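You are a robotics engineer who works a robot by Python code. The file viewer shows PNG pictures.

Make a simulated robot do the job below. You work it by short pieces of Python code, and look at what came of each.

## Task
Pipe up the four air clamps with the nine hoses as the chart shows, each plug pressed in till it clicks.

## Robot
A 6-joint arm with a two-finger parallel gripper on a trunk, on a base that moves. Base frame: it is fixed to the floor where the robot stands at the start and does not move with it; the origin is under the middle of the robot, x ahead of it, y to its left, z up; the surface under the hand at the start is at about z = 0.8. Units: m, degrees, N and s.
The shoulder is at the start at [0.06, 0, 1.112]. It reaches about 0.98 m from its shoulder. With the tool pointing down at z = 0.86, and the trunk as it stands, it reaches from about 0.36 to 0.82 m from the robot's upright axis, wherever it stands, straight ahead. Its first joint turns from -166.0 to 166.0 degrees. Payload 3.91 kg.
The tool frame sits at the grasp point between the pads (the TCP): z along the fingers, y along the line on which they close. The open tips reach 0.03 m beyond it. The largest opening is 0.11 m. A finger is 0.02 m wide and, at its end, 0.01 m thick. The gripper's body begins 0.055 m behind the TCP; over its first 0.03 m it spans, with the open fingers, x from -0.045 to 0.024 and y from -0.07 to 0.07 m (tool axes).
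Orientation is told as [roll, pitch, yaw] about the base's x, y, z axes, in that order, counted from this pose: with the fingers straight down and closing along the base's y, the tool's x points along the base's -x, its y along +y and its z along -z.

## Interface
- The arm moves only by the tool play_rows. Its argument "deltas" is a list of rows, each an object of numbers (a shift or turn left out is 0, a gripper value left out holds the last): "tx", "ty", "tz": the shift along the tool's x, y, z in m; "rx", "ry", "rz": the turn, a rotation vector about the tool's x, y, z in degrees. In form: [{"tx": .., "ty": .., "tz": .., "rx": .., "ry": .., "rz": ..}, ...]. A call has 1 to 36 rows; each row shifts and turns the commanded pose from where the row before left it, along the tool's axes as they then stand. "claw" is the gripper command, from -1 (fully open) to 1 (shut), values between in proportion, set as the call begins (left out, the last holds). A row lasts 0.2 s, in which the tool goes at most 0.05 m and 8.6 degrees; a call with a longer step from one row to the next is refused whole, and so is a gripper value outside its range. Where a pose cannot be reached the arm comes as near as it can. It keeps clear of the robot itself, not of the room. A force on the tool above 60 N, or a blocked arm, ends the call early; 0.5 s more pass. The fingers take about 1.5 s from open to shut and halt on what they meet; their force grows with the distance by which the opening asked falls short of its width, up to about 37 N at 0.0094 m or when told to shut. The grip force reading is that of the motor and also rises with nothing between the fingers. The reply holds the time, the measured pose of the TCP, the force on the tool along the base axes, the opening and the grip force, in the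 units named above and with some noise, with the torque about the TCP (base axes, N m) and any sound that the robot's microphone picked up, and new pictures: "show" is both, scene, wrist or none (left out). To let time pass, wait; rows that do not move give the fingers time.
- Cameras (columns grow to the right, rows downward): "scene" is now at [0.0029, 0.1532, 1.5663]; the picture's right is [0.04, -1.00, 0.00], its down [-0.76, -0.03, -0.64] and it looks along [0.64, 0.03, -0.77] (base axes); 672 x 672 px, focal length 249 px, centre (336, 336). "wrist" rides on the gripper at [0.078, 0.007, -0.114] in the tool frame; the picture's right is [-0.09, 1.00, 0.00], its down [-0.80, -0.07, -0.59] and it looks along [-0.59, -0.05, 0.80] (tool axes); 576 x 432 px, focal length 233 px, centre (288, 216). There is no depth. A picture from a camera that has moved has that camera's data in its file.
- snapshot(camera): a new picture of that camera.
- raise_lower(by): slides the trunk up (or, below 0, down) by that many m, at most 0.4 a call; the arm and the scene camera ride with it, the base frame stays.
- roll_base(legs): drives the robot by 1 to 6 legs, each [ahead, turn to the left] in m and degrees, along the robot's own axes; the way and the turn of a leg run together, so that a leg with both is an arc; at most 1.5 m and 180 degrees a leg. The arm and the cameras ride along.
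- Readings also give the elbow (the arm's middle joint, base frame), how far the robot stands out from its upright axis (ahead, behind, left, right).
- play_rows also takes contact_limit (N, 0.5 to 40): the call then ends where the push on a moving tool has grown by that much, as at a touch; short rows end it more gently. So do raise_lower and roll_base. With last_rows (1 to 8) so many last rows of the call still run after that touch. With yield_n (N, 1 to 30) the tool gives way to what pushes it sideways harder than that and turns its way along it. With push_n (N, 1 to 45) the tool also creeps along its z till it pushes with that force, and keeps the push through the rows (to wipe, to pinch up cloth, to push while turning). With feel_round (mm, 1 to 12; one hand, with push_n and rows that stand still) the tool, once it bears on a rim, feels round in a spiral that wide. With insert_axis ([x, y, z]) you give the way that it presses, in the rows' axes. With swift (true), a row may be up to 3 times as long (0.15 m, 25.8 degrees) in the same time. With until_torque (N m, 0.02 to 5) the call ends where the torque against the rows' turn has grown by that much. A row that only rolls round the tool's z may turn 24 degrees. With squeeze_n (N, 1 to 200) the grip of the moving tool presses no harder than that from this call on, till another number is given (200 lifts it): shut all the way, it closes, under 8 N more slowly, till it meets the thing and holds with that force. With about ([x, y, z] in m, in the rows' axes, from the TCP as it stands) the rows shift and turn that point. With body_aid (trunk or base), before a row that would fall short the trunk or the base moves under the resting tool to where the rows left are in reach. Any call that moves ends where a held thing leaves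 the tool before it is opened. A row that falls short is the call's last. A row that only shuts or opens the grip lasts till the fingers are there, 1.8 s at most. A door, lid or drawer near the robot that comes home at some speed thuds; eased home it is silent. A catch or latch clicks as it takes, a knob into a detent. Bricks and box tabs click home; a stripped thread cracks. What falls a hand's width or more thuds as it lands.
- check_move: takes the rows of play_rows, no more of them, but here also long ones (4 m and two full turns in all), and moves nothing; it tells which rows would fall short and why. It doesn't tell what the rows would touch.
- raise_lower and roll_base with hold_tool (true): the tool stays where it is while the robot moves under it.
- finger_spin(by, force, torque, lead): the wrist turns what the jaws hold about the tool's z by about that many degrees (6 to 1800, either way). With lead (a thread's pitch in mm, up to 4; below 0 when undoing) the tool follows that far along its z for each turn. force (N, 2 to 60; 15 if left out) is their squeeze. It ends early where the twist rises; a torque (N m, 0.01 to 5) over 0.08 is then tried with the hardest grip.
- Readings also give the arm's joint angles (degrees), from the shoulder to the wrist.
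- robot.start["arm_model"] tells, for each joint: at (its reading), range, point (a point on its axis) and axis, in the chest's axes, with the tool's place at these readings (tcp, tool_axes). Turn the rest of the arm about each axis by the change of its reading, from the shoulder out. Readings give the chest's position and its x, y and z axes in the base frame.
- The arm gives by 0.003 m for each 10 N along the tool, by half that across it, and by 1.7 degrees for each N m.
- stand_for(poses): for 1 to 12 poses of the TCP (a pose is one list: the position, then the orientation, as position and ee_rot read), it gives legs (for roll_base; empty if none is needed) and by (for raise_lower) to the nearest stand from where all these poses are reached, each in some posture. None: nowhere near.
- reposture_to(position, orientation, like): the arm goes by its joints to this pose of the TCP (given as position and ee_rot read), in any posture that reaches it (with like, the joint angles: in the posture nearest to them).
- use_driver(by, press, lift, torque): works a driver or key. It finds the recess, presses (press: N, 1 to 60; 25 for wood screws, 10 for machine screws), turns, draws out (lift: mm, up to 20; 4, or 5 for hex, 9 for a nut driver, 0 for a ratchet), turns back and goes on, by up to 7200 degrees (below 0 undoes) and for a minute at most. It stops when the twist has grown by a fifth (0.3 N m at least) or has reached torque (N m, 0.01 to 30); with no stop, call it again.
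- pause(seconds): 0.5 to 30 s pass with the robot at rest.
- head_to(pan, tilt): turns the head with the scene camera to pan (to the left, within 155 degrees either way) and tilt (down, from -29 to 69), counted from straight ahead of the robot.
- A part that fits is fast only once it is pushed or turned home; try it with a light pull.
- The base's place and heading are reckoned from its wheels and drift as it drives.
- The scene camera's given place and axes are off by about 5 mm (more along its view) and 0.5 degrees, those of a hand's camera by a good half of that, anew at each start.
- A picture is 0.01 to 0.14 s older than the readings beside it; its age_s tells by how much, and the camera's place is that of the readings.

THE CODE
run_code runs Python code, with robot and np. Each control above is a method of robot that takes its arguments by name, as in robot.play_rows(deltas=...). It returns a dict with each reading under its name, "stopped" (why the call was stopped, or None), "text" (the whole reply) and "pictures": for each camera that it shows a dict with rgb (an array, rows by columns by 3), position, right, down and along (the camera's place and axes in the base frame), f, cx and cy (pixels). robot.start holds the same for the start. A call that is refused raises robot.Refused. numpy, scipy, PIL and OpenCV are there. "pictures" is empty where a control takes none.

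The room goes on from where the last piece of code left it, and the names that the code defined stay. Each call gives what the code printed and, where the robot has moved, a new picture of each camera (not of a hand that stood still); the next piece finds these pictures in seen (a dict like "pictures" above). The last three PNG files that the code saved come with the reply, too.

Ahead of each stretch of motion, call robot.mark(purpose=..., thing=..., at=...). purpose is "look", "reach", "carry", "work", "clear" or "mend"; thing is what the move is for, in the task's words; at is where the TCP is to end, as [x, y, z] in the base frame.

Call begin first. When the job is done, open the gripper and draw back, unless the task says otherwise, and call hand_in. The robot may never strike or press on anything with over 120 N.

Request:
begin()

```text
The code runs in /workdir/runs/start0.
clock: 0.0
position: [0.488, -0.0966, 1.1353]
ee_rot: [0.0, 0.0, 0.1]
contact_force: [-0.6, 0.1, -0.2]
torque: [0.02, 0.0, 0.0]
grip_width: 0.11
grasp_force: 0.0
joint angles: [12.7, 9.5, 0.0, 111.8, 0.0, 58.6, -12.7]
elbow: [0.1622, -0.0256, 1.5004]
trunk travel left (down, up): [-0.537, 0.073]
robot x, y, heading: [-0.0006, 0.0014, -0.1]
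stands out: [0.539, 0.26, 0.263, 0.263]
chest position: [0.0004, -0.001, 1.1117]
chest axes: [[1.0, 0.0, -0.0001], [0.0, 1.0, 0.0], [0.0001, 0.0, 1.0]]
head pan, tilt: [2.3, 49.9]
at 0 s; pictures: scene, wrist
```

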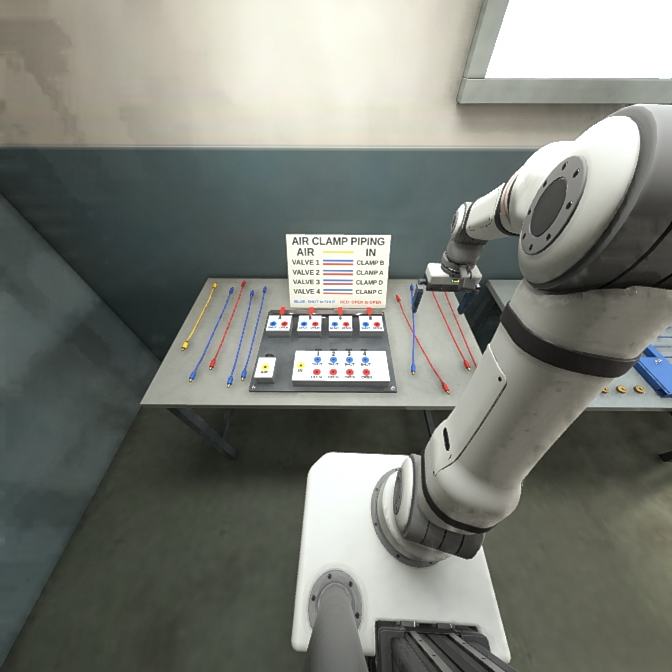

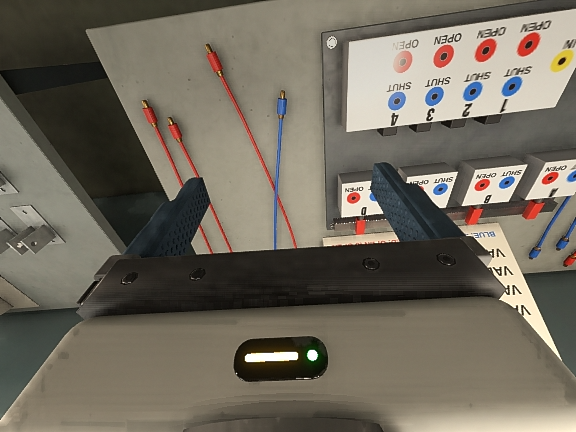

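```python
import numpy as np, cv2
from PIL import Image
print(robot.start.keys())
P=robot.start['pictures']
for k,v in P.items():
    print(k,{a:(b if a!='rgb' else b.shape) for a,b in v.items()})
print(robot.start['arm_model'])
def crop(p,x0,y0,x1,y1,s,name):
    im=Image.fromarray(p['rgb'][y0:y1,x0:x1]).resize(((x1-x0)*s,(y1-y0)*s),Image.LANCZOS); im.save(name)
crop(P['scene'],260,225,420,400,6,'a.png')
crop(P['scene'],150,260,290,410,6,'b.png')
crop(P['wrist'],300,0,576,280,4,'c.png')
```

```text
dict_keys(['stopped', 'text', 'clock', 'position', 'ee_rot', 'contact_force', 'torque', 'grip_width', 'grasp_force', 'joint angles', 'elbow', 'trunk travel left (down, up)', 'robot x, y, heading', 'stands out', 'chest position', 'chest axes', 'head pan, tilt', 'pictures', 'arm_model'])
scene {'position': array([0.0029, 0.1532, 1.5663]), 'right': array([ 0.04  , -0.9992,  0.    ]), 'down': array([-0.7648, -0.0306, -0.6436]), 'along': array([ 0.643 ,  0.0257, -0.7654]), 'f': 249.0, 'cx': 336.0, 'cy': 336.0, 'age_s': 0.027, 'rgb': (672, 672, 3)}
wrist {'position': array([ 0.4096, -0.0875,  1.2482]), 'right': array([ 8.720e-02,  9.962e-01, -3.000e-04]), 'down': array([ 0.8019, -0.07  ,  0.5933]), 'along': array([ 0.591, -0.052, -0.805]), 'f': 233.0, 'cx': 288.0, 'cy': 216.0, 'age_s': 0.016, 'rgb': (432, 576, 3)}
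{'at': [12.71, 9.54, 0.0, 111.84, 0.0, 58.62, -12.71], 'range': [[-164.0, 164.0], [-84.0, 118.0], [0.0, 0.0], [2.0, 147.0], [-164.0, 164.0], [-115.0, 115.0], [-172.0, 172.0]], 'point': [[0.0599, 0.0, -0.1598], [0.0599, 0.0, 0.0002], [0.0793, -0.0044, 0.1185], [0.1609, -0.0228, 0.3884], [0.2787, -0.0494, 0.359], [0.4882, -0.0966, 0.228], [0.4882, -0.0966, 0.158]], 'axis': [[0.0001, 0.0, -1.0], [0.22, 0.9755, 0.0], [0.0, 0.0, 0.0], [0.22, 0.9755, 0.0], [0.8329, -0.1878, -0.5206], [0.22, 0.9755, 0.0], [0.0001, -0.0001, -1.0]], 'slides': [False, False, False, False, False, False, False], 'tcp': [0.4883, -0.0966, 0.023], 'tool_axes': [[-1.0, 0.0, -0.0001], [0.0, 1.0, -0.0001], [0.0001, -0.0001, -1.0]]}
at 0 s; pictures: a.png, b.png, c.png
```

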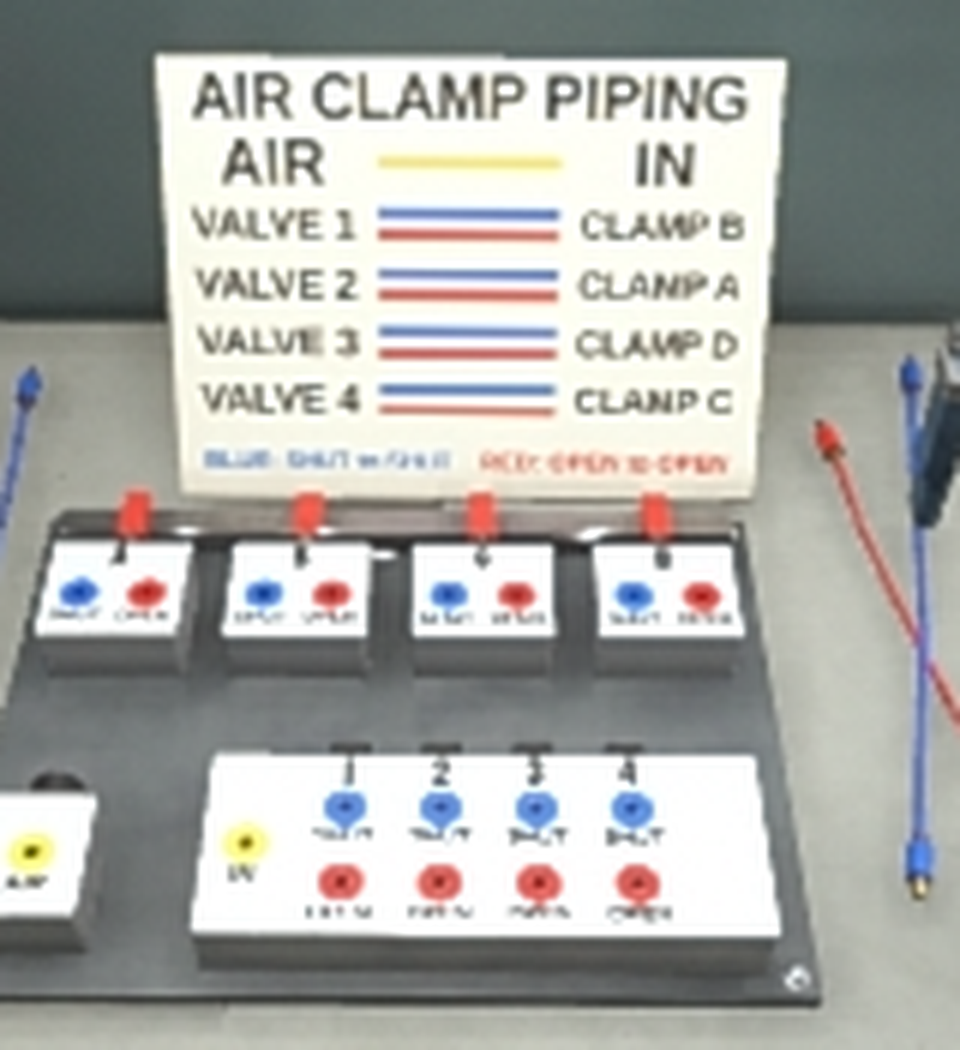

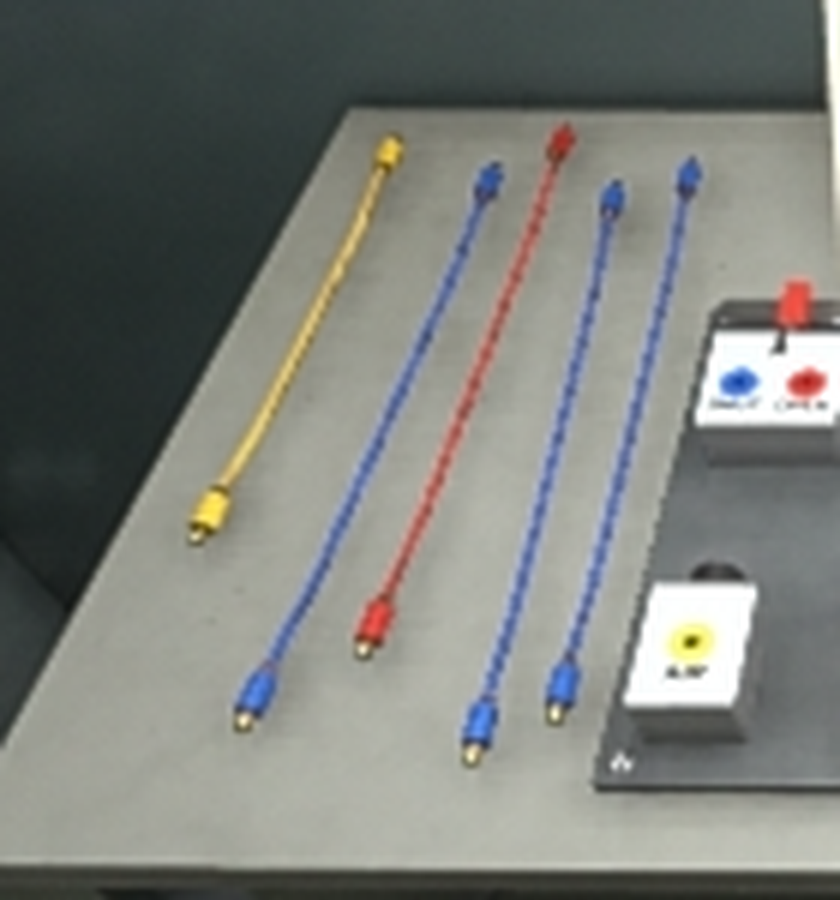

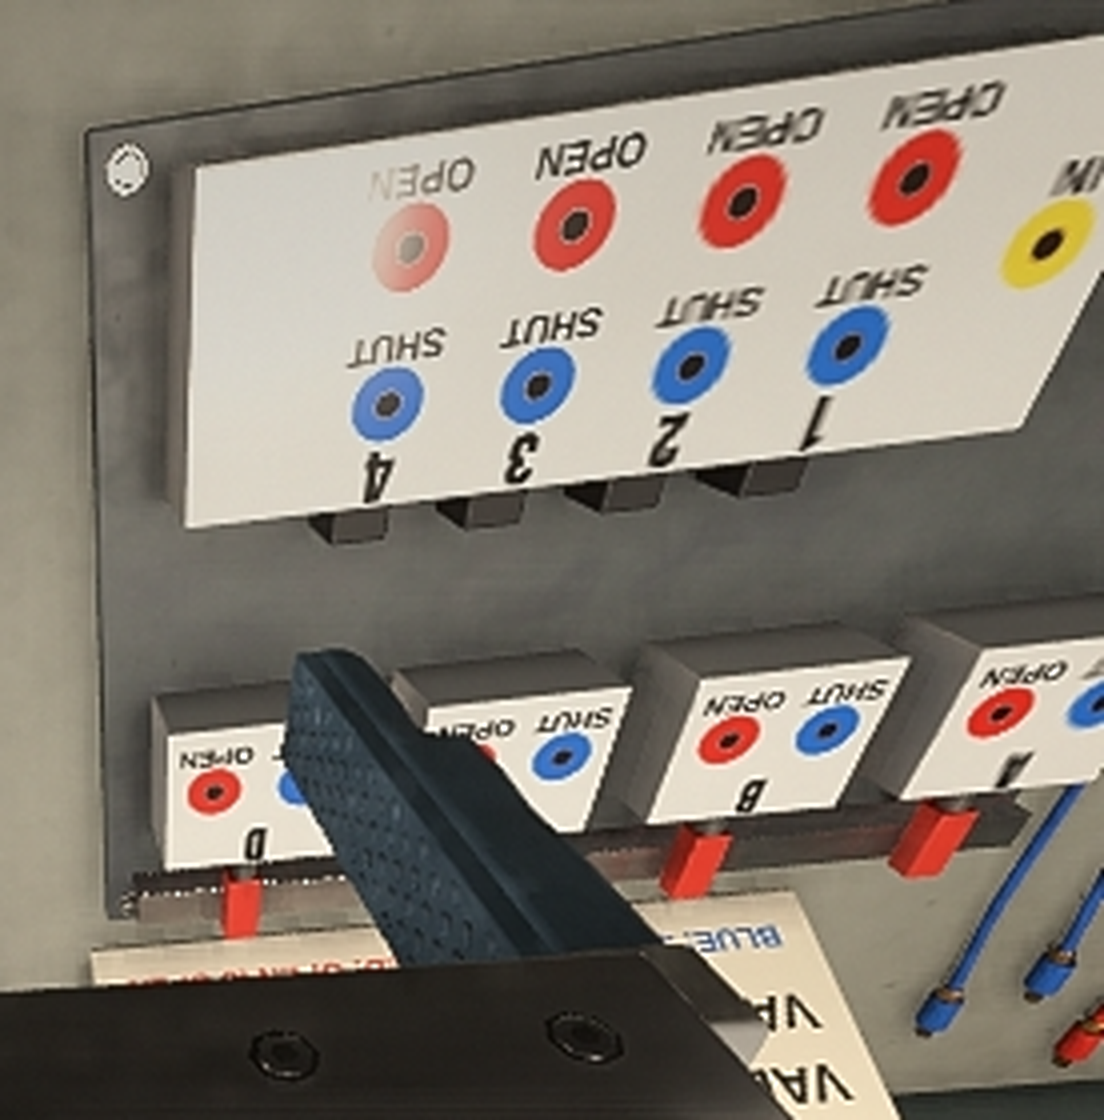

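```python
def avg(cam,n=8):
    ims=[]
    for i in range(n):
        r=robot.snapshot(camera=cam)
        p=r['pictures'][cam]; ims.append(p['rgb'].astype(float))
    p=dict(p); p['rgb']=np.clip(np.mean(ims,0),0,255).astype(np.uint8); return p
S0=avg('scene'); W0=avg('wrist')
print(robot.snapshot(camera='wrist')['text'])
def crop(p,x0,y0,x1,y1,s,name,grid=0):
    a=np.array(Image.fromarray(p['rgb'][y0:y1,x0:x1]).resize(((x1-x0)*s,(y1-y0)*s),Image.BICUBIC))
    if grid:
        for x in range((x0//grid+1)*grid,x1,grid):
            X=int((x-x0+.5)*s); cv2.line(a,(X,0),(X,10),(0,255,0),1); cv2.putText(a,str(x),(X-12,22),0,0.4,(0,255,0),1)
        for y in range((y0//grid+1)*grid,y1,grid):
            Y=int((y-y0+.5)*s); cv2.line(a,(0,Y),(10,Y),(0,255,0),1); cv2.putText(a,str(y),(12,Y+4),0,0.4,(0,255,0),1)
    Image.fromarray(a).save(name)
crop(W0,120,20,320,260,5,'a.png',20)
crop(S0,380,265,500,410,7,'b.png',10)
crop(W0,190,30,300,130,10,'c.png',10)
```

```text
taken
at 0 s; pictures: a.png, b.png, c.png
```

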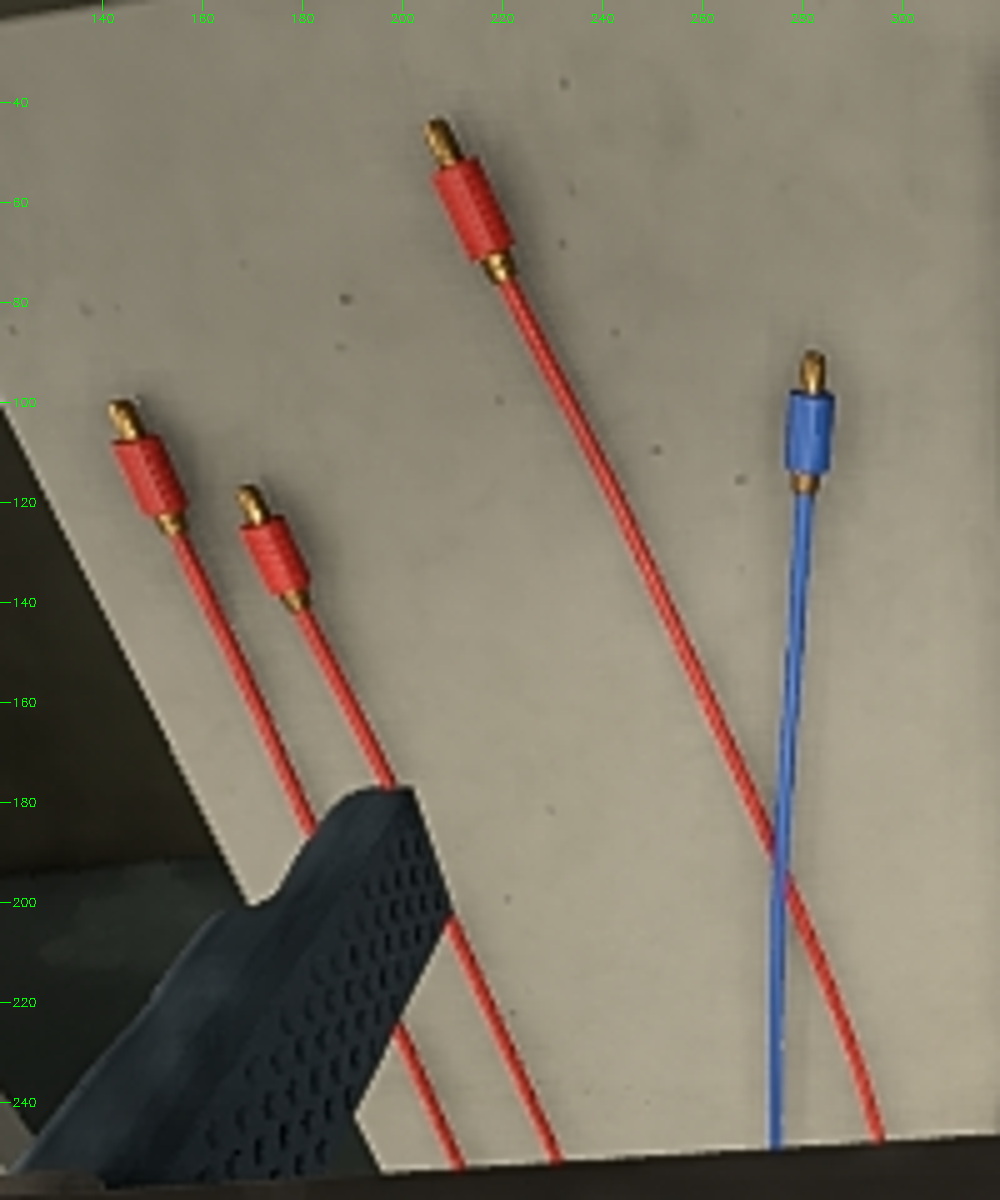

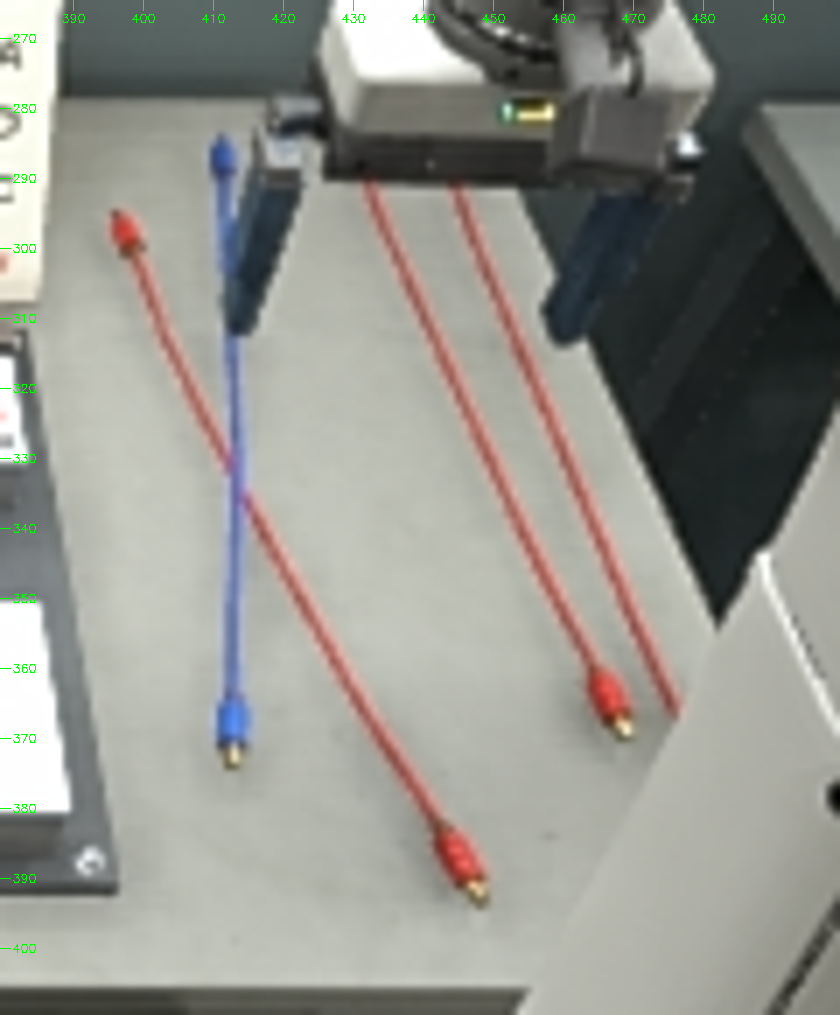

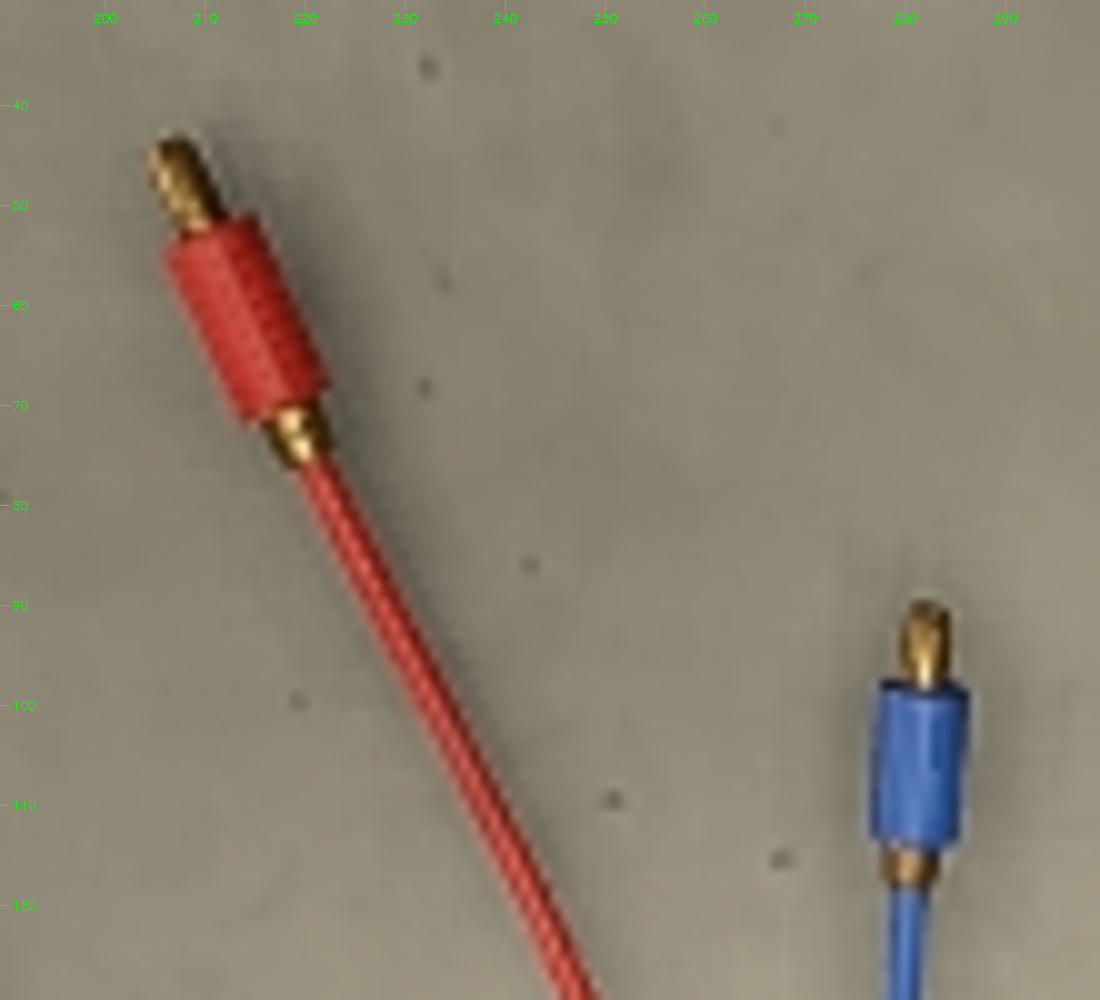

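```python
from scipy import ndimage as ndi
from scipy.spatial.transform import Rotation as Rot
np.set_printoptions(precision=4,suppress=True,linewidth=160)
def ray(p,u,v):
    d=np.array(p['along'])+np.array(p['right'])*(u-p['cx'])/p['f']+np.array(p['down'])*(v-p['cy'])/p['f']
    return np.array(p['position']),d/np.linalg.norm(d)
def onz(p,u,v,z):
    o,d=ray(p,u,v); return o+d*(z-o[2])/d[2]
def proj(p,X):
    d=np.array(X)-p['position']; z=d@p['along']
    return np.stack([p['cx']+p['f']*(d@p['right'])/z,p['cy']+p['f']*(d@p['down'])/z],-1)
def tri(obs):
    A=np.zeros((3,3));b=np.zeros(3);rs=[]
    for p,u,v in obs:
        o,d=ray(p,u,v);M=np.eye(3)-np.outer(d,d);A+=M;b+=M@o;rs.append((o,M))
    X=np.linalg.solve(A,b); return X,[round(float(np.linalg.norm(M@(X-o))),4) for o,M in rs]
def blobs(p,col,box,amin=8):
    hsv=cv2.cvtColor(p['rgb'],cv2.COLOR_RGB2HSV).astype(int);h,s,v=hsv[...,0],hsv[...,1],hsv[...,2]
    if col=='r': m=((h<8)|(h>170))&(s>80)&(v>70)
    if col=='b': m=(h>98)&(h<125)&(s>90)&(v>90)
    if col=='y': m=(h>18)&(h<35)&(s>90)&(v>110)
    mm=np.zeros_like(m);x0,y0,x1,y1=box;mm[y0:y1,x0:x1]=m[y0:y1,x0:x1]
    mm=ndi.binary_fill_holes(mm);L,n=ndi.label(mm);out=[]
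    for i in range(1,n+1):
        ys,xs=np.nonzero(L==i)
        if len(xs)>=amin: out.append((round(xs.mean(),2),round(ys.mean(),2),len(xs)))
    return out
for c in 'rby':
    print(c,'S',blobs(S0,c,(258,318,390,382)))
    print(c,'W',blobs(W0,c,(335,20,576,205),30))
```

```text
r S [(np.float64(283.9), np.float64(323.43), 21), (np.float64(314.73), np.float64(323.5), 22), (np.float64(345.64), np.float64(323.68), 22), (np.float64(376.61), np.float64(323.96), 23), (np.float64(316.29), np.float64(371.5), 34), (np.float64(332.71), np.float64(371.5), 34), (np.float64(349.41), np.float64(371.82), 39), (np.float64(365.95), np.float64(371.86), 37)]
r W [(np.float64(528.29), np.float64(43.98), 400), (np.float64(485.27), np.float64(49.82), 385), (np.float64(443.17), np.float64(55.69), 357), (np.float64(405.94), np.float64(61.29), 145), (np.float64(549.72), np.float64(177.64), 147), (np.float64(481.73), np.float64(184.45), 139), (np.float64(353.11), np.float64(197.48), 126), (np.float64(535.45), np.float64(202.62), 66)]
b S [(np.float64(272.64), np.float64(323.32), 22), (np.float64(303.5), np.float64(323.5), 20), (np.float64(334.38), np.float64(323.57), 21), (np.float64(365.19), np.float64(323.9), 21), (np.float64(317.17), np.float64(359.2), 30), (np.float64(333.0), np.float64(359.5), 30), (np.float64(349.0), np.float64(359.5), 30), (np.float64(364.84), np.float64(359.38), 32)]
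b W [(np.float64(511.39), np.float64(85.99), 266), (np.float64(472.35), np.float64(90.93), 257), (np.float64(434.02), np.float64(95.78), 251), (np.float64(396.49), np.float64(100.69), 226), (np.float64(571.48), np.float64(176.76), 63), (np.float64(506.39), np.float64(181.93), 127), (np.float64(440.0), np.float64(188.69), 121), (np.float64(372.46), np.float64(197.0), 37)]
y S [(np.float64(300.5), np.float64(365.17), 24), (np.float64(264.54), np.float64(366.85), 26)]
y W [(np.float64(561.42), np.float64(60.33), 354)]
at 0 s; pictures: none, as the robot has not moved
```

```python
pairs={'1r':((316.29,371.5),(528.29,43.98)),'2r':((332.71,371.5),(485.27,49.82)),'3r':((349.41,371.82),(443.17,55.69)),'4r':((365.95,371.86),(402.3,61.3)),
'1b':((317.17,359.2),(511.39,85.99)),'2b':((333,359.5),(472.35,90.93)),'3b':((349,359.5),(434.02,95.78)),'4b':((364.84,359.38),(396.49,100.69)),
'IN':((300.5,365.17),(561.42,60.33)),'Ar':((283.9,323.43),(549.72,177.64)),'Br':((314.73,323.5),(481.73,184.45)),'Dr':((376.61,323.96),(353.11,197.48)),
'Bb':((303.5,323.5),(506.39,181.93)),'Cb':((334.38,323.57),(440,188.69)),
'blueplug':((412.3,367),(281.3,106)),'redplug':((444.3,386.3),(213.8,61.3)),'redplug2':((466,363),(174,130.5)),'corner':((395.8,391.3),(321.3,32.5))}
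for k,(a,b) in pairs.items(): print(k,tri([(S0,*a),(W0,*b)]))
for k,a in {'AIR':(264.54,366.85),'Ab':(272.64,323.32),'Cr':(345.64,323.68),'Db':(365.19,323.9)}.items(): print(k,onz(S0,*a,0.85))
H={'Y':((182.5,350),(215.5,282)),'B1':((190.3,381),(232,286.5)),'R1':((210.3,369),(244,280.5)),'B2':((228.3,387),(252.3,289.5)),'B3':((242,380),(265,286)),'R2':((448,393),(395.7,294.5)),'B4':((412.3,373.8),(410.8,283.5))}
for k,(a,b) in H.items():
    A=onz(S0,*a,.808);B=onz(S0,*b,.808);print(k,A,B,np.linalg.norm(A-B))
for a in [(140,404),(208,278),(450,279),(450,405),(481,352)]: print('table',onz(S0,*a,.8))
for a in [(249,391),(396,391),(382,311),(268,311),(290,307),(385,307)]: print('board',onz(S0,*a,.805))
```

```text
1r (array([0.4386, 0.2349, 0.8598]), [0.0017, 0.0017])
2r (array([0.4405, 0.1804, 0.8598]), [0.0021, 0.0021])
3r (array([0.4421, 0.1253, 0.8595]), [0.0018, 0.0018])
4r (array([0.4438, 0.0705, 0.86  ]), [0.002, 0.002])
1b (array([0.4887, 0.2367, 0.8589]), [0.0016, 0.0016])
2b (array([0.4904, 0.1823, 0.8581]), [0.0014, 0.0014])
3b (array([0.4922, 0.1272, 0.8585]), [0.0016, 0.0016])
4b (array([0.4944, 0.0724, 0.8587]), [0.002, 0.002])
IN (array([0.4618, 0.2907, 0.8593]), [0.0016, 0.0016])
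Ar (array([0.6524, 0.3812, 0.8571]), [0.0015, 0.0015])
Br (array([0.6569, 0.2615, 0.8566]), [0.0018, 0.0018])
Dr (array([0.6667, 0.0209, 0.8539]), [0.0018, 0.0018])
Bb (array([0.6549, 0.3051, 0.8571]), [0.0016, 0.0016])
Cb (array([0.6596, 0.1852, 0.8566]), [0.0018, 0.0018])
blueplug (array([ 0.4953, -0.1022,  0.8186]), [0.0049, 0.0049])
redplug (array([ 0.4222, -0.1971,  0.8223]), [0.0052, 0.0052])
redplug2 (array([ 0.5131, -0.2905,  0.8335]), [0.0049, 0.0049])
corner (array([ 0.4021, -0.034 ,  0.8106]), [0.0041, 0.0041])
AIR [0.4578 0.4148 0.85  ]
Ab [0.6597 0.4284 0.85  ]
Cr [0.6692 0.142  0.85  ]
Db [0.6711 0.0654 0.85  ]
Y [0.5472 0.7586 0.808 ] [0.9595 0.7783 0.808 ] 0.412824956587125
B1 [0.4169 0.6734 0.808 ] [0.9288 0.6875 0.808 ] 0.512077076929966
R1 [0.4677 0.6221 0.808 ] [0.9767 0.643  0.808 ] 0.5094038272227145
B2 [0.3993 0.5349 0.808 ] [0.9107 0.5849 0.808 ] 0.5137679782122435
B3 [0.4279 0.4961 0.808 ] [0.9388 0.5308 0.808 ] 0.5120610605837373
R2 [ 0.4066 -0.2047  0.808 ] [ 0.9017 -0.0873  0.808 ] 0.508789771026418
B4 [ 0.4766 -0.0973  0.808 ] [ 0.9859 -0.1695  0.808 ] 0.514379474319218
table [0.3307 0.8077 0.8   ]
table [0.9997 0.8336 0.8   ]
table [ 1.0399 -0.3734  0.8   ]
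table [ 0.3678 -0.2043  0.8   ]
table [ 0.5891 -0.3769  0.8   ]
board [0.3888 0.4619 0.805 ]
board [ 0.4087 -0.0329  0.805 ]
board [ 0.7929 -0.0161  0.805 ]
board [0.773  0.4809 0.805 ]
board [0.802 0.389 0.805]
board [ 0.8188 -0.0313  0.805 ]
at 0 s; pictures: none, as the robot has not moved
```

```python
import time,os
print(os.cpu_count())
crop(S0,400,185,540,325,7,'a.png',10)
crop(W0,100,140,500,330,3,'b.png',20)
for a in [(282.2,89.6),(281.9,98),(280.7,114.3),(280.4,118),(276.8,106),(286,106.5),(279.6,94),(284.4,94),(278.3,125),(282,125)]: print(onz(W0,*a,.808))
print()
for a in [(206.5,43.5),(210.3,53),(217.8,69.8),(220.4,75.6),(209.3,63.5),(218.6,59.3)]: print(onz(W0,*a,.808))
print('chart',tri([(S0,385.2,307.3),(W0,323,238)]),tri([(S0,290,307),(W0,498.5,223)]))
print(tri([(S0,389.5,380.5),(W0,348.5,41.3)]),tri([(S0,385.3,351),(W0,346.3,131.5)]),tri([(S0,295,350.5),(W0,555,107)]))
print(tri([(S0,383.7,330.3),(W0,341,184)]),tri([(S0,381.5,315.5),(W0,340.7,217)]))
```

```text
2
[ 0.4697 -0.1027  0.808 ]
[ 0.4823 -0.1045  0.808 ]
[ 0.5082 -0.1093  0.808 ]
[ 0.5143 -0.1105  0.808 ]
[ 0.4941 -0.1146  0.808 ]
[ 0.4963 -0.0987  0.808 ]
[ 0.4759 -0.1077  0.808 ]
[ 0.4766 -0.0996  0.808 ]
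[ 0.526  -0.1156  0.808 ]
[ 0.5266 -0.1089  0.808 ]

[ 0.3979 -0.2109  0.808 ]
[ 0.4099 -0.2085  0.808 ]
[ 0.4326 -0.2028  0.808 ]
[ 0.4408 -0.2007  0.808 ]
[ 0.4231 -0.2139  0.808 ]
[ 0.419  -0.1978  0.808 ]
chart (array([ 0.8157, -0.0327,  0.8035]), [0.002, 0.002]) (array([0.8005, 0.3886, 0.8056]), [0.0006, 0.0006])
(array([ 0.4149, -0.0048,  0.859 ]), [0.0024, 0.0024]) (array([ 0.5341, -0.0011,  0.8579]), [0.0017, 0.0017]) (array([0.5246, 0.3191, 0.8569]), [0.0011, 0.0011])
(array([ 0.6343, -0.0042,  0.8542]), [0.0022, 0.0022]) (array([ 0.7134, -0.0016,  0.8542]), [0.0019, 0.0019])
at 0 s; pictures: a.png, b.png
```

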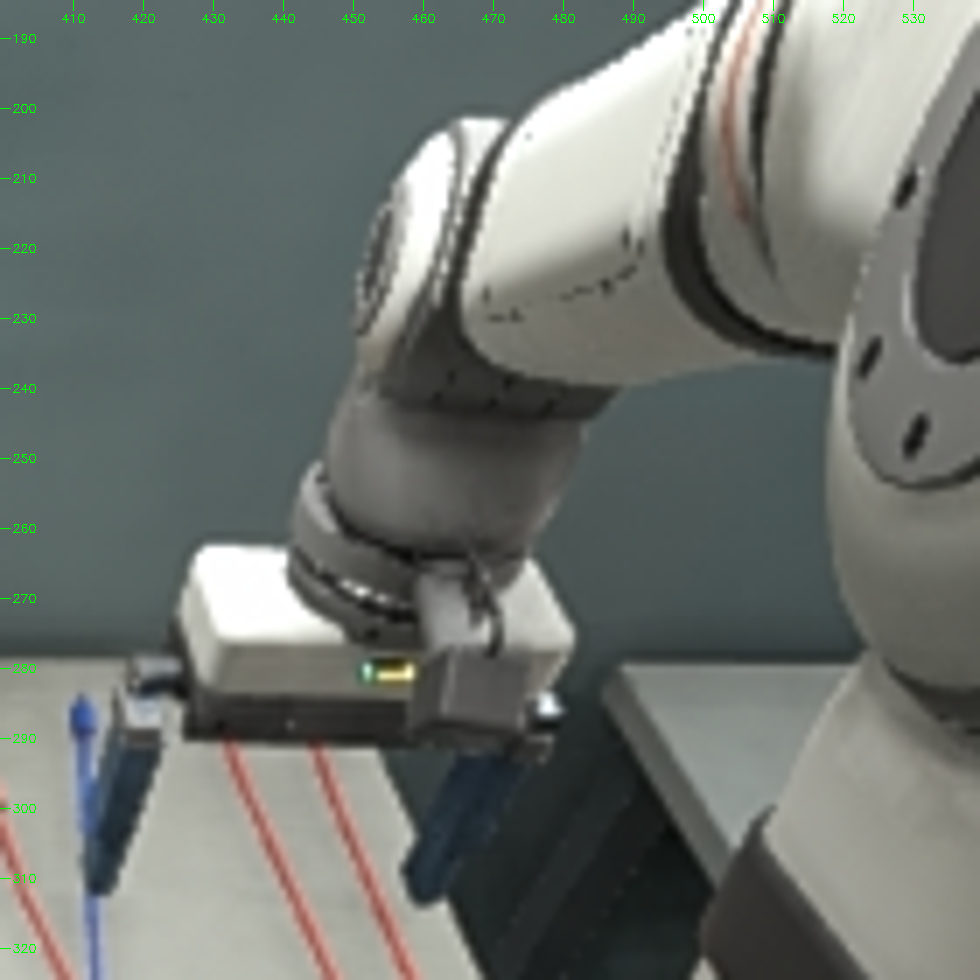

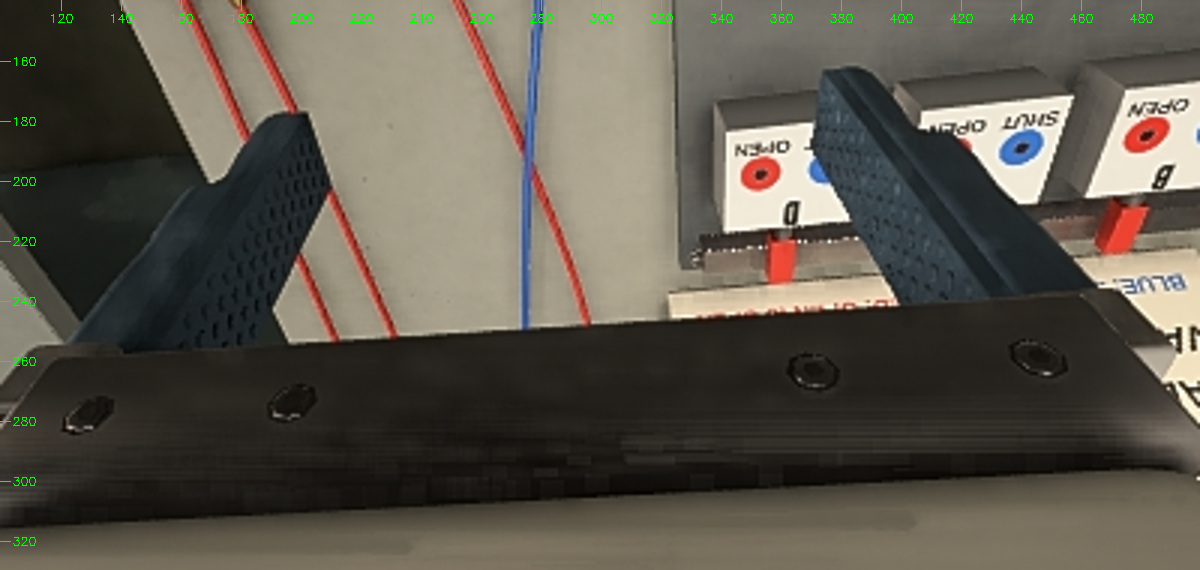

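```python
lib=r'''
import numpy as np, cv2, time
from scipy.spatial.transform import Rotation as Rot, Slerp, RotationSpline
from scipy.interpolate import CubicSpline, PchipInterpolator
from scipy.optimize import least_squares
R0=np.diag([-1.,1,-1]); Z=np.array([0,0,1.])
def e2R(e): return Rot.from_euler('xyz',e,degrees=True).as_matrix()@R0
def R2e(R): return Rot.from_matrix(R@R0).as_euler('xyz',degrees=True)
def unit(v): v=np.array(v,float); return v/np.linalg.norm(v)
def az(a): a=np.radians(a); return np.array([np.cos(a),np.sin(a),0])
def Run(u,n,b):
    u=unit(u); n=unit(n-u*(n@u)); b=np.radians(b)
    z=np.cos(b)*u-np.sin(b)*n; x=np.sin(b)*u+np.cos(b)*n
    return np.column_stack([x,np.cross(z,x),z])
def Rpick(u,b): return Run(u,Z,b)
def Rins(phi,b): return Run(-Z,az(phi),b)
AM=robot.start['arm_model']; JI=[0,1,3,4,5,6]
Q0=np.array(AM['at'])[JI]; LIM=np.array(AM['range'])[JI]; PT=np.array(AM['point'])[JI]; AX=np.array([unit(AM['axis'][i]) for i in JI])
TCP0=np.array(AM['tcp']); RT0=Rot.from_matrix(np.array(AM['tool_axes']).T).as_matrix()
def rod(a,t):
    K=np.array([[0,-a[2],a[1]],[a[2],0,-a[0]],[-a[1],a[0],0]]); return np.eye(3)+np.sin(t)*K+(1-np.cos(t))*K@K
class St: pass
st=St()
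def upd(r):
    st.r=r; st.p=np.array(r['position']); st.R=e2R(r['ee_rot']); st.q=np.array(r['joint angles'])[JI]
    st.cp=np.array(r['chest position']); st.cR=np.array(r['chest axes']).T; st.w=r['grip_width']; return r
def fk(q,ch=None,full=False):
    cp,cR=ch if ch is not None else (st.cp,st.cR)
    R=cR.copy(); t=np.array(cp,float); ax=[]; pt=[]
    for i in range(6):
        ax.append(R@AX[i]); pt.append(R@PT[i]+t)
        Ri=rod(AX[i],np.radians(q[i]-Q0[i])); t=t+R@(PT[i]-Ri@PT[i]); R=R@Ri
    p=R@TCP0+t; Rt=R@RT0
    return (p,Rt,np.array(ax),np.array(pt)) if full else (p,Rt)
def ik(p,R,q,ch=None,it=60,clip=True):
    q=np.array(q,float)
    for k in range(it):
        pp,RR,ax,pt=fk(q,ch,True)
        e=np.r_[p-pp,0.2*Rot.from_matrix(R@RR.T).as_rotvec()]
        if np.linalg.norm(e)<2e-5: break
        J=np.vstack([np.cross(ax,pp-pt).T,0.2*ax.T])
        dq=np.degrees(J.T@np.linalg.solve(J@J.T+2e-5*np.eye(6),e)); m=np.abs(dq).max()
        q=q+dq*min(1,15/m)
        if clip: q=np.clip(q,LIM[:,0],LIM[:,1])
    return q,np.linalg.norm(e)
def ikall(p,R,ch=None):
    out=[]
    cp,cR=ch if ch is not None else (st.cp,st.cR)
    w=cR.T@(p-0.205*R[:,2]-cp); j1=-np.degrees(np.arctan2(w[1],w[0]-0.06))
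    for a in(-120,0,120):
      for b in(-60,60):
        for c in(-120,0,120):
            q,e=ik(p,R,[j1,20,90,a,b,c],ch,40,False)
            q=(q+180)%360-180
            if e<3e-4 and (q>=LIM[:,0]).all() and (q<=LIM[:,1]).all() and not any(np.abs(q-o).max()<3 for o in out): out.append(q)
    return out
def torows(poses,p=None,R=None):
    p=st.p if p is None else p; R=st.R if R is None else R; rows=[]
    for pn,Rn in poses:
        d=R.T@(pn-p); w=Rot.from_matrix(R.T@Rn).as_rotvec(degrees=True)
        rows.append(dict(zip(('tx','ty','tz','rx','ry','rz'),[float(x) for x in np.r_[d,w]]))); p,R=pn,Rn
    return rows
def resample(dense,v=0.04,w=7.5,ease=2.5,vend=None):
    P=np.array([d[0] for d in dense]); RR=Rot.from_matrix([d[1] for d in dense])
    c=np.maximum(np.linalg.norm(np.diff(P,axis=0),axis=1)/v,np.degrees((RR[:-1].inv()*RR[1:]).magnitude())/w)+1e-9
    s=np.r_[0,np.cumsum(c)]; T=s[-1]
    n=max(1,int(np.ceil(T+min(ease,T+0.5))))
    while True:
        k=np.arange(n)+.5; sp=np.minimum(1,np.minimum(k/ease+0.1,(n-k)/ease+0.1))
        if sp.sum()>=T: break
        n+=1
    ss=np.minimum(np.cumsum(sp)/sp.sum()*T,T); sl=Slerp(s,RR)
    return [(np.array([np.interp(x,s,P[:,i]) for i in range(3)]),sl(x).as_matrix()) for x in ss]
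def spline(wps,start=None,N=200):
    wps=[start or (st.p,st.R)]+list(wps)
    P=np.array([w[0] for w in wps]); RR=Rot.from_matrix([w[1] for w in wps])
    c=np.maximum(np.linalg.norm(np.diff(P,axis=0),axis=1)/0.04,np.degrees((RR[:-1].inv()*RR[1:]).magnitude())/7.5)+1e-3
    t=np.r_[0,np.cumsum(c)]; tt=np.linspace(0,t[-1],N)
    pp=PchipInterpolator(t,P)(tt)
    Q=RR.as_quat()
    for i in range(1,len(Q)):
        if Q[i]@Q[i-1]<0: Q[i]*=-1
    rr=Rot.from_quat(PchipInterpolator(t,Q)(tt)).as_matrix()
    return list(zip(pp,rr))
def jtrack(poses,q=None,ch=None):
    q=st.q if q is None else q; Q=[];E=[]
    for p,R in poses:
        q,e=ik(p,R,q,ch); Q.append(q);E.append(e)
    return np.array(Q),np.array(E)
def claw(w): return float(np.clip(1-2*w/0.11,-1,1))
def brief(r):
    print('t',r['clock'],'p',r['position'],'rot',r['ee_rot'],'F',r['contact_force'],'T',r['torque'],'w',r['grip_width'],r['grasp_force'],'q',r['joint angles'],'| stop:',r['stopped'],'|',{k:v for k,v in r.items() if k not in robot.start})
def play(poses,**kw):
    rows=torows(poses)
    while rows:
        r=upd(robot.play_rows(deltas=rows[:36],**kw)); rows=rows[36:]
        if r['stopped']: break
    brief(r); return r
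'''
open('lib.py','w').write(lib); exec(lib); upd(robot.start)
print(fk(st.q),st.p)
# finger corners in the tool frame
def totool(X): return st.R.T@(X-st.p)
def ony(p,u,v,y):
    o,d=ray(p,u,v);o=totool(o);d=st.R.T@d; return o+d*(y-o[1])/d[1]
for a in [(201.7,177),(209.5,201),(190,241),(175,215)]: print(ony(W0,*a,-0.055))
for a in [(374,163.3),(371,188),(399.3,241),(430,238)]: print(ony(W0,*a,0.055))
print('cam in tool',totool(W0['position']),st.R.T@W0['right'],st.R.T@W0['down'],st.R.T@W0['along'])
for b in(35,40,45):
  u=unit([-0.0446,0.0078,0]); R=Rpick(u,b); E=np.array([0.491,-0.1062,0.809])
  print(b,'pick',ikall(E-0.03*R[:,2],R))
  for nm,s,phis in [('3b',[0.492,0.127,0.867],(150,180,210)),('3r',[0.442,0.125,0.867],(135,150,180,210,225)),('Db',[0.665,0.065,0.867],(-90,-45,-20,20,45))]:
    for ph in phis:
      R=Rins(ph,b); print('  ',nm,ph,np.round(ikall(np.array(s)-0.03*R[:,2],R)).tolist())
```

```text
(array([ 0.489 , -0.0976,  1.1352]), array([[-1.    ,  0.    ,  0.0017],
       [-0.    ,  1.    , -0.0005],
       [-0.0017, -0.0005, -1.    ]])) [ 0.488  -0.0966  1.1353]
[ 0.012  -0.055   0.0288]
[-0.0068 -0.055   0.0281]
[-0.0073 -0.055  -0.0136]
[ 0.0131 -0.055  -0.0161]
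[0.0172 0.055  0.0171]
[0.0008 0.055  0.0163]
[-0.0009  0.055  -0.0312]
[ 0.0181  0.055  -0.0503]
cam in tool [ 0.0784  0.0092 -0.1129] [-0.0889  0.996   0.0003] [-0.8018 -0.0714 -0.5933] [-0.5909 -0.053   0.805 ]
35 pick [array([12.5757, 68.9358, 74.9224, -2.1697, 91.1134, -1.5676])]
   3b 150 [[-32.0, 36.0, 134.0, 78.0, -31.0, -19.0], [-32.0, 36.0, 134.0, -102.0, 31.0, 161.0]]
   3b 180 [[-23.0, 34.0, 141.0, 27.0, -30.0, -4.0]]
   3b 210 [[-11.0, 33.0, 142.0, -22.0, -30.0, 3.0]]
   3r 135 [[-38.0, 35.0, 135.0, 97.0, -35.0, -17.0], [-38.0, 35.0, 135.0, -83.0, 35.0, 163.0]]
   3r 150 [[-36.0, 34.0, 141.0, 74.0, -33.0, -10.0], [-36.0, 34.0, 141.0, -106.0, 33.0, 170.0]]
   3r 180 []
   3r 210 []
   3r 225 [[-6.0, 32.0, 147.0, -39.0, -35.0, 1.0]]
   Db -90 [[6.0, 53.0, 87.0, -135.0, -54.0, 52.0], [6.0, 53.0, 87.0, 45.0, 54.0, -128.0]]
   Db -45 [[2.0, 65.0, 61.0, -157.0, -82.0, 34.0], [2.0, 65.0, 61.0, 23.0, 82.0, -146.0]]
   Db -20 [[-2.0, 71.0, 48.0, 12.0, 94.0, -161.0]]
   Db 20 [[-9.0, 73.0, 44.0, -6.0, 97.0, 170.0]]
   Db 45 [[-13.0, 68.0, 54.0, 162.0, -88.0, -27.0], [-13.0, 68.0, 54.0, -18.0, 88.0, 153.0]]
40 pick [array([12.6289, 65.741 , 79.3132, -2.0771, 84.9188, -1.5592])]
   3b 150 [[-34.0, 37.0, 134.0, 74.0, -37.0, -13.0], [-34.0, 37.0, 134.0, -106.0, 37.0, 167.0]]
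   3b 180 [[-25.0, 35.0, 143.0, 25.0, -39.0, -1.0]]
   3b 210 [[-10.0, 35.0, 144.0, -20.0, -39.0, 0.0]]
   3r 135 [[-40.0, 37.0, 135.0, 95.0, -40.0, -12.0], [-40.0, 37.0, 135.0, -85.0, 40.0, 168.0]]
   3r 150 [[-39.0, 36.0, 141.0, 72.0, -39.0, -5.0]]
   3r 180 []
   3r 210 []
   3r 225 []
   Db -90 [[8.0, 55.0, 86.0, -131.0, -57.0, 48.0], [8.0, 55.0, 86.0, 49.0, 57.0, -132.0]]
   Db -45 [[3.0, 68.0, 56.0, -155.0, -88.0, 33.0], [3.0, 68.0, 56.0, 25.0, 88.0, -147.0]]
   Db -20 [[-1.0, 76.0, 40.0, 14.0, 102.0, -161.0]]
   Db 20 [[-9.0, 79.0, 34.0, -7.0, 107.0, 169.0]]
   Db 45 [[-14.0, 72.0, 48.0, 160.0, -95.0, -27.0], [-14.0, 72.0, 48.0, -20.0, 96.0, 153.0]]
45 pick [array([12.6905, 62.6388, 83.6761, -1.9917, 78.6595, -1.569 ])]
   3b 150 [[-36.0, 39.0, 135.0, 72.0, -43.0, -8.0]]
   3b 180 [[-26.0, 38.0, 145.0, 25.0, -48.0, 2.0]]
   3b 210 [[-9.0, 38.0, 146.0, -20.0, -48.0, -2.0]]
   3r 135 [[-43.0, 39.0, 135.0, 94.0, -45.0, -8.0], [-43.0, 39.0, 135.0, -86.0, 45.0, 171.0]]
   3r 150 [[-41.0, 38.0, 142.0, 72.0, -45.0, -0.0]]
   3r 180 []
   3r 210 []
   3r 225 []
   Db -90 [[9.0, 57.0, 85.0, -127.0, -61.0, 44.0], [9.0, 57.0, 85.0, 53.0, 61.0, -136.0]]
   Db -45 [[4.0, 72.0, 51.0, -152.0, -94.0, 34.0], [4.0, 72.0, 51.0, 28.0, 94.0, -146.0]]
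   Db -20 [[-1.0, 82.0, 28.0, 16.0, 112.0, -159.0]]
   Db 20 []
   Db 45 [[-14.0, 77.0, 40.0, 158.0, -103.0, -28.0], [-14.0, 77.0, 40.0, -22.0, 103.0, 152.0]]
at 0 s; pictures: none, as the robot has not moved
```

```python
for i in range(5):
    r=robot.snapshot(camera='wrist'); p=r['pictures']['wrist']
    print(p['position'],p['right'],p['along'],list(r.keys()))
print(r)  if False else None
Rt=Rpick(unit([-0.0446,0.0078,0]),40); Et=np.array([0.491,-0.1062,0.809])
path=resample(spline([(Et-0.03*Rt[:,2]+np.array([0.01,0,0.06]),Rt)]))
print(len(path)); print(robot.check_move(deltas=torows(path)))
```

```text
[ 0.4096 -0.0875  1.2482] [ 0.0872  0.9962 -0.0003] [ 0.591 -0.052 -0.805] ['stopped', 'text', 'taken', 'pictures']
[ 0.4096 -0.0875  1.2482] [ 0.0872  0.9962 -0.0003] [ 0.591 -0.052 -0.805] ['stopped', 'text', 'taken', 'pictures']
[ 0.4096 -0.0875  1.2482] [ 0.0872  0.9962 -0.0003] [ 0.591 -0.052 -0.805] ['stopped', 'text', 'taken', 'pictures']
[ 0.4096 -0.0875  1.2482] [ 0.0872  0.9962 -0.0003] [ 0.591 -0.052 -0.805] ['stopped', 'text', 'taken', 'pictures']
[ 0.4096 -0.0875  1.2482] [ 0.0872  0.9962 -0.0003] [ 0.591 -0.052 -0.805] ['stopped', 'text', 'taken', 'pictures']
10
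{'stopped': None, 'text': 'every row is in reach', 'every row is in reach': '', 'pictures': {}}
at 0 s; pictures: scene, wrist
```

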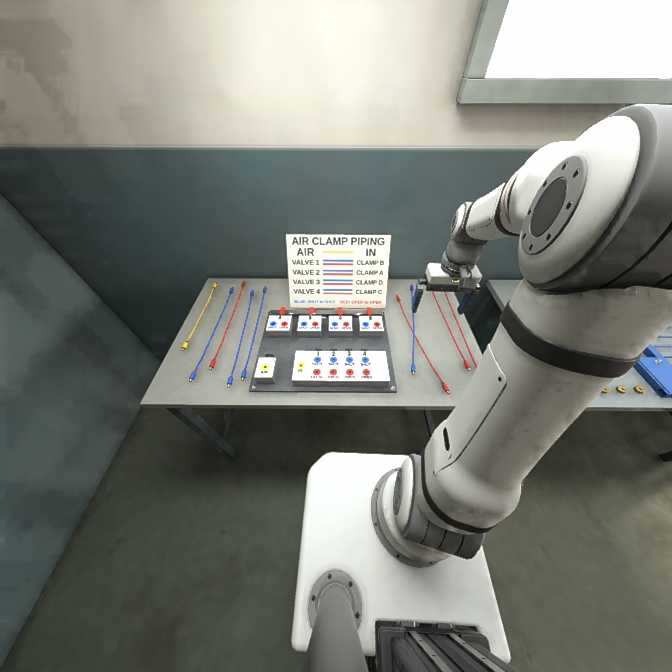

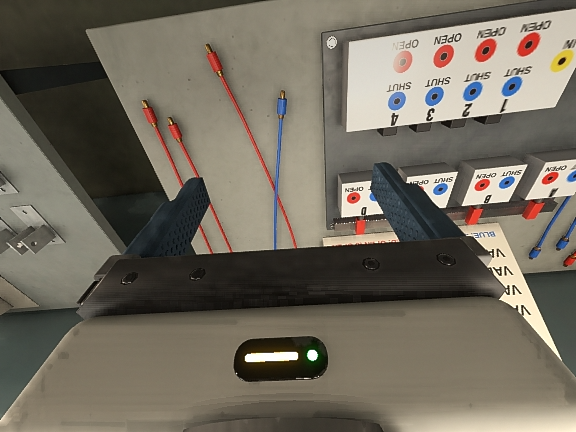

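```python
B=35
u=unit([-0.0446,0.0078,0]); Rt=Rpick(u,B); Et=np.array([0.491,-0.1062,0.809])
robot.mark(purpose='reach',thing='near plug of the blue hose on the right',at=list(Et-0.03*Rt[:,2]))
path=resample(spline([(Et-0.03*Rt[:,2]+np.array([0.0,0,0.04]),Rt)]))
r=play(path,claw=claw(0.04))
W1=avg('wrist',4); S1=avg('scene',4)
print('cam in tool',totool(W1['position']),st.R.T@W1['right'],st.R.T@W1['down'],st.R.T@W1['along'])
print(path[-1][0],R2e(path[-1][1]),fk(st.q)[0])
crop(W1,200,90,380,240,6,'a.png',10); crop(S1,370,270,500,410,7,'b.png',10)
```

```text
t 2.5 p [0.5176, -0.1134, 0.8652] rot [0.2, 55.2, -10.0] F [0.2, 0.0, 0.9] T [-0.01, -0.01, -0.01] w 0.0407 0.1 q [12.8, 64.8, 0.0, 76.6, -2.2, 93.8, -1.8] | stop: None | {"joints allow a turn about the tool's z of": [170.0, -170.0]}
cam in tool [ 0.0788  0.0089 -0.1126] [-0.0855  0.9964  0.0003] [-0.801  -0.0685 -0.5948] [-0.5926 -0.0512  0.8039]
[ 0.5152 -0.1104  0.8662] [-0.   55.   -9.92] [ 0.5172 -0.1128  0.8653]
at 2 s; pictures: scene, wrist, a.png, b.png
```

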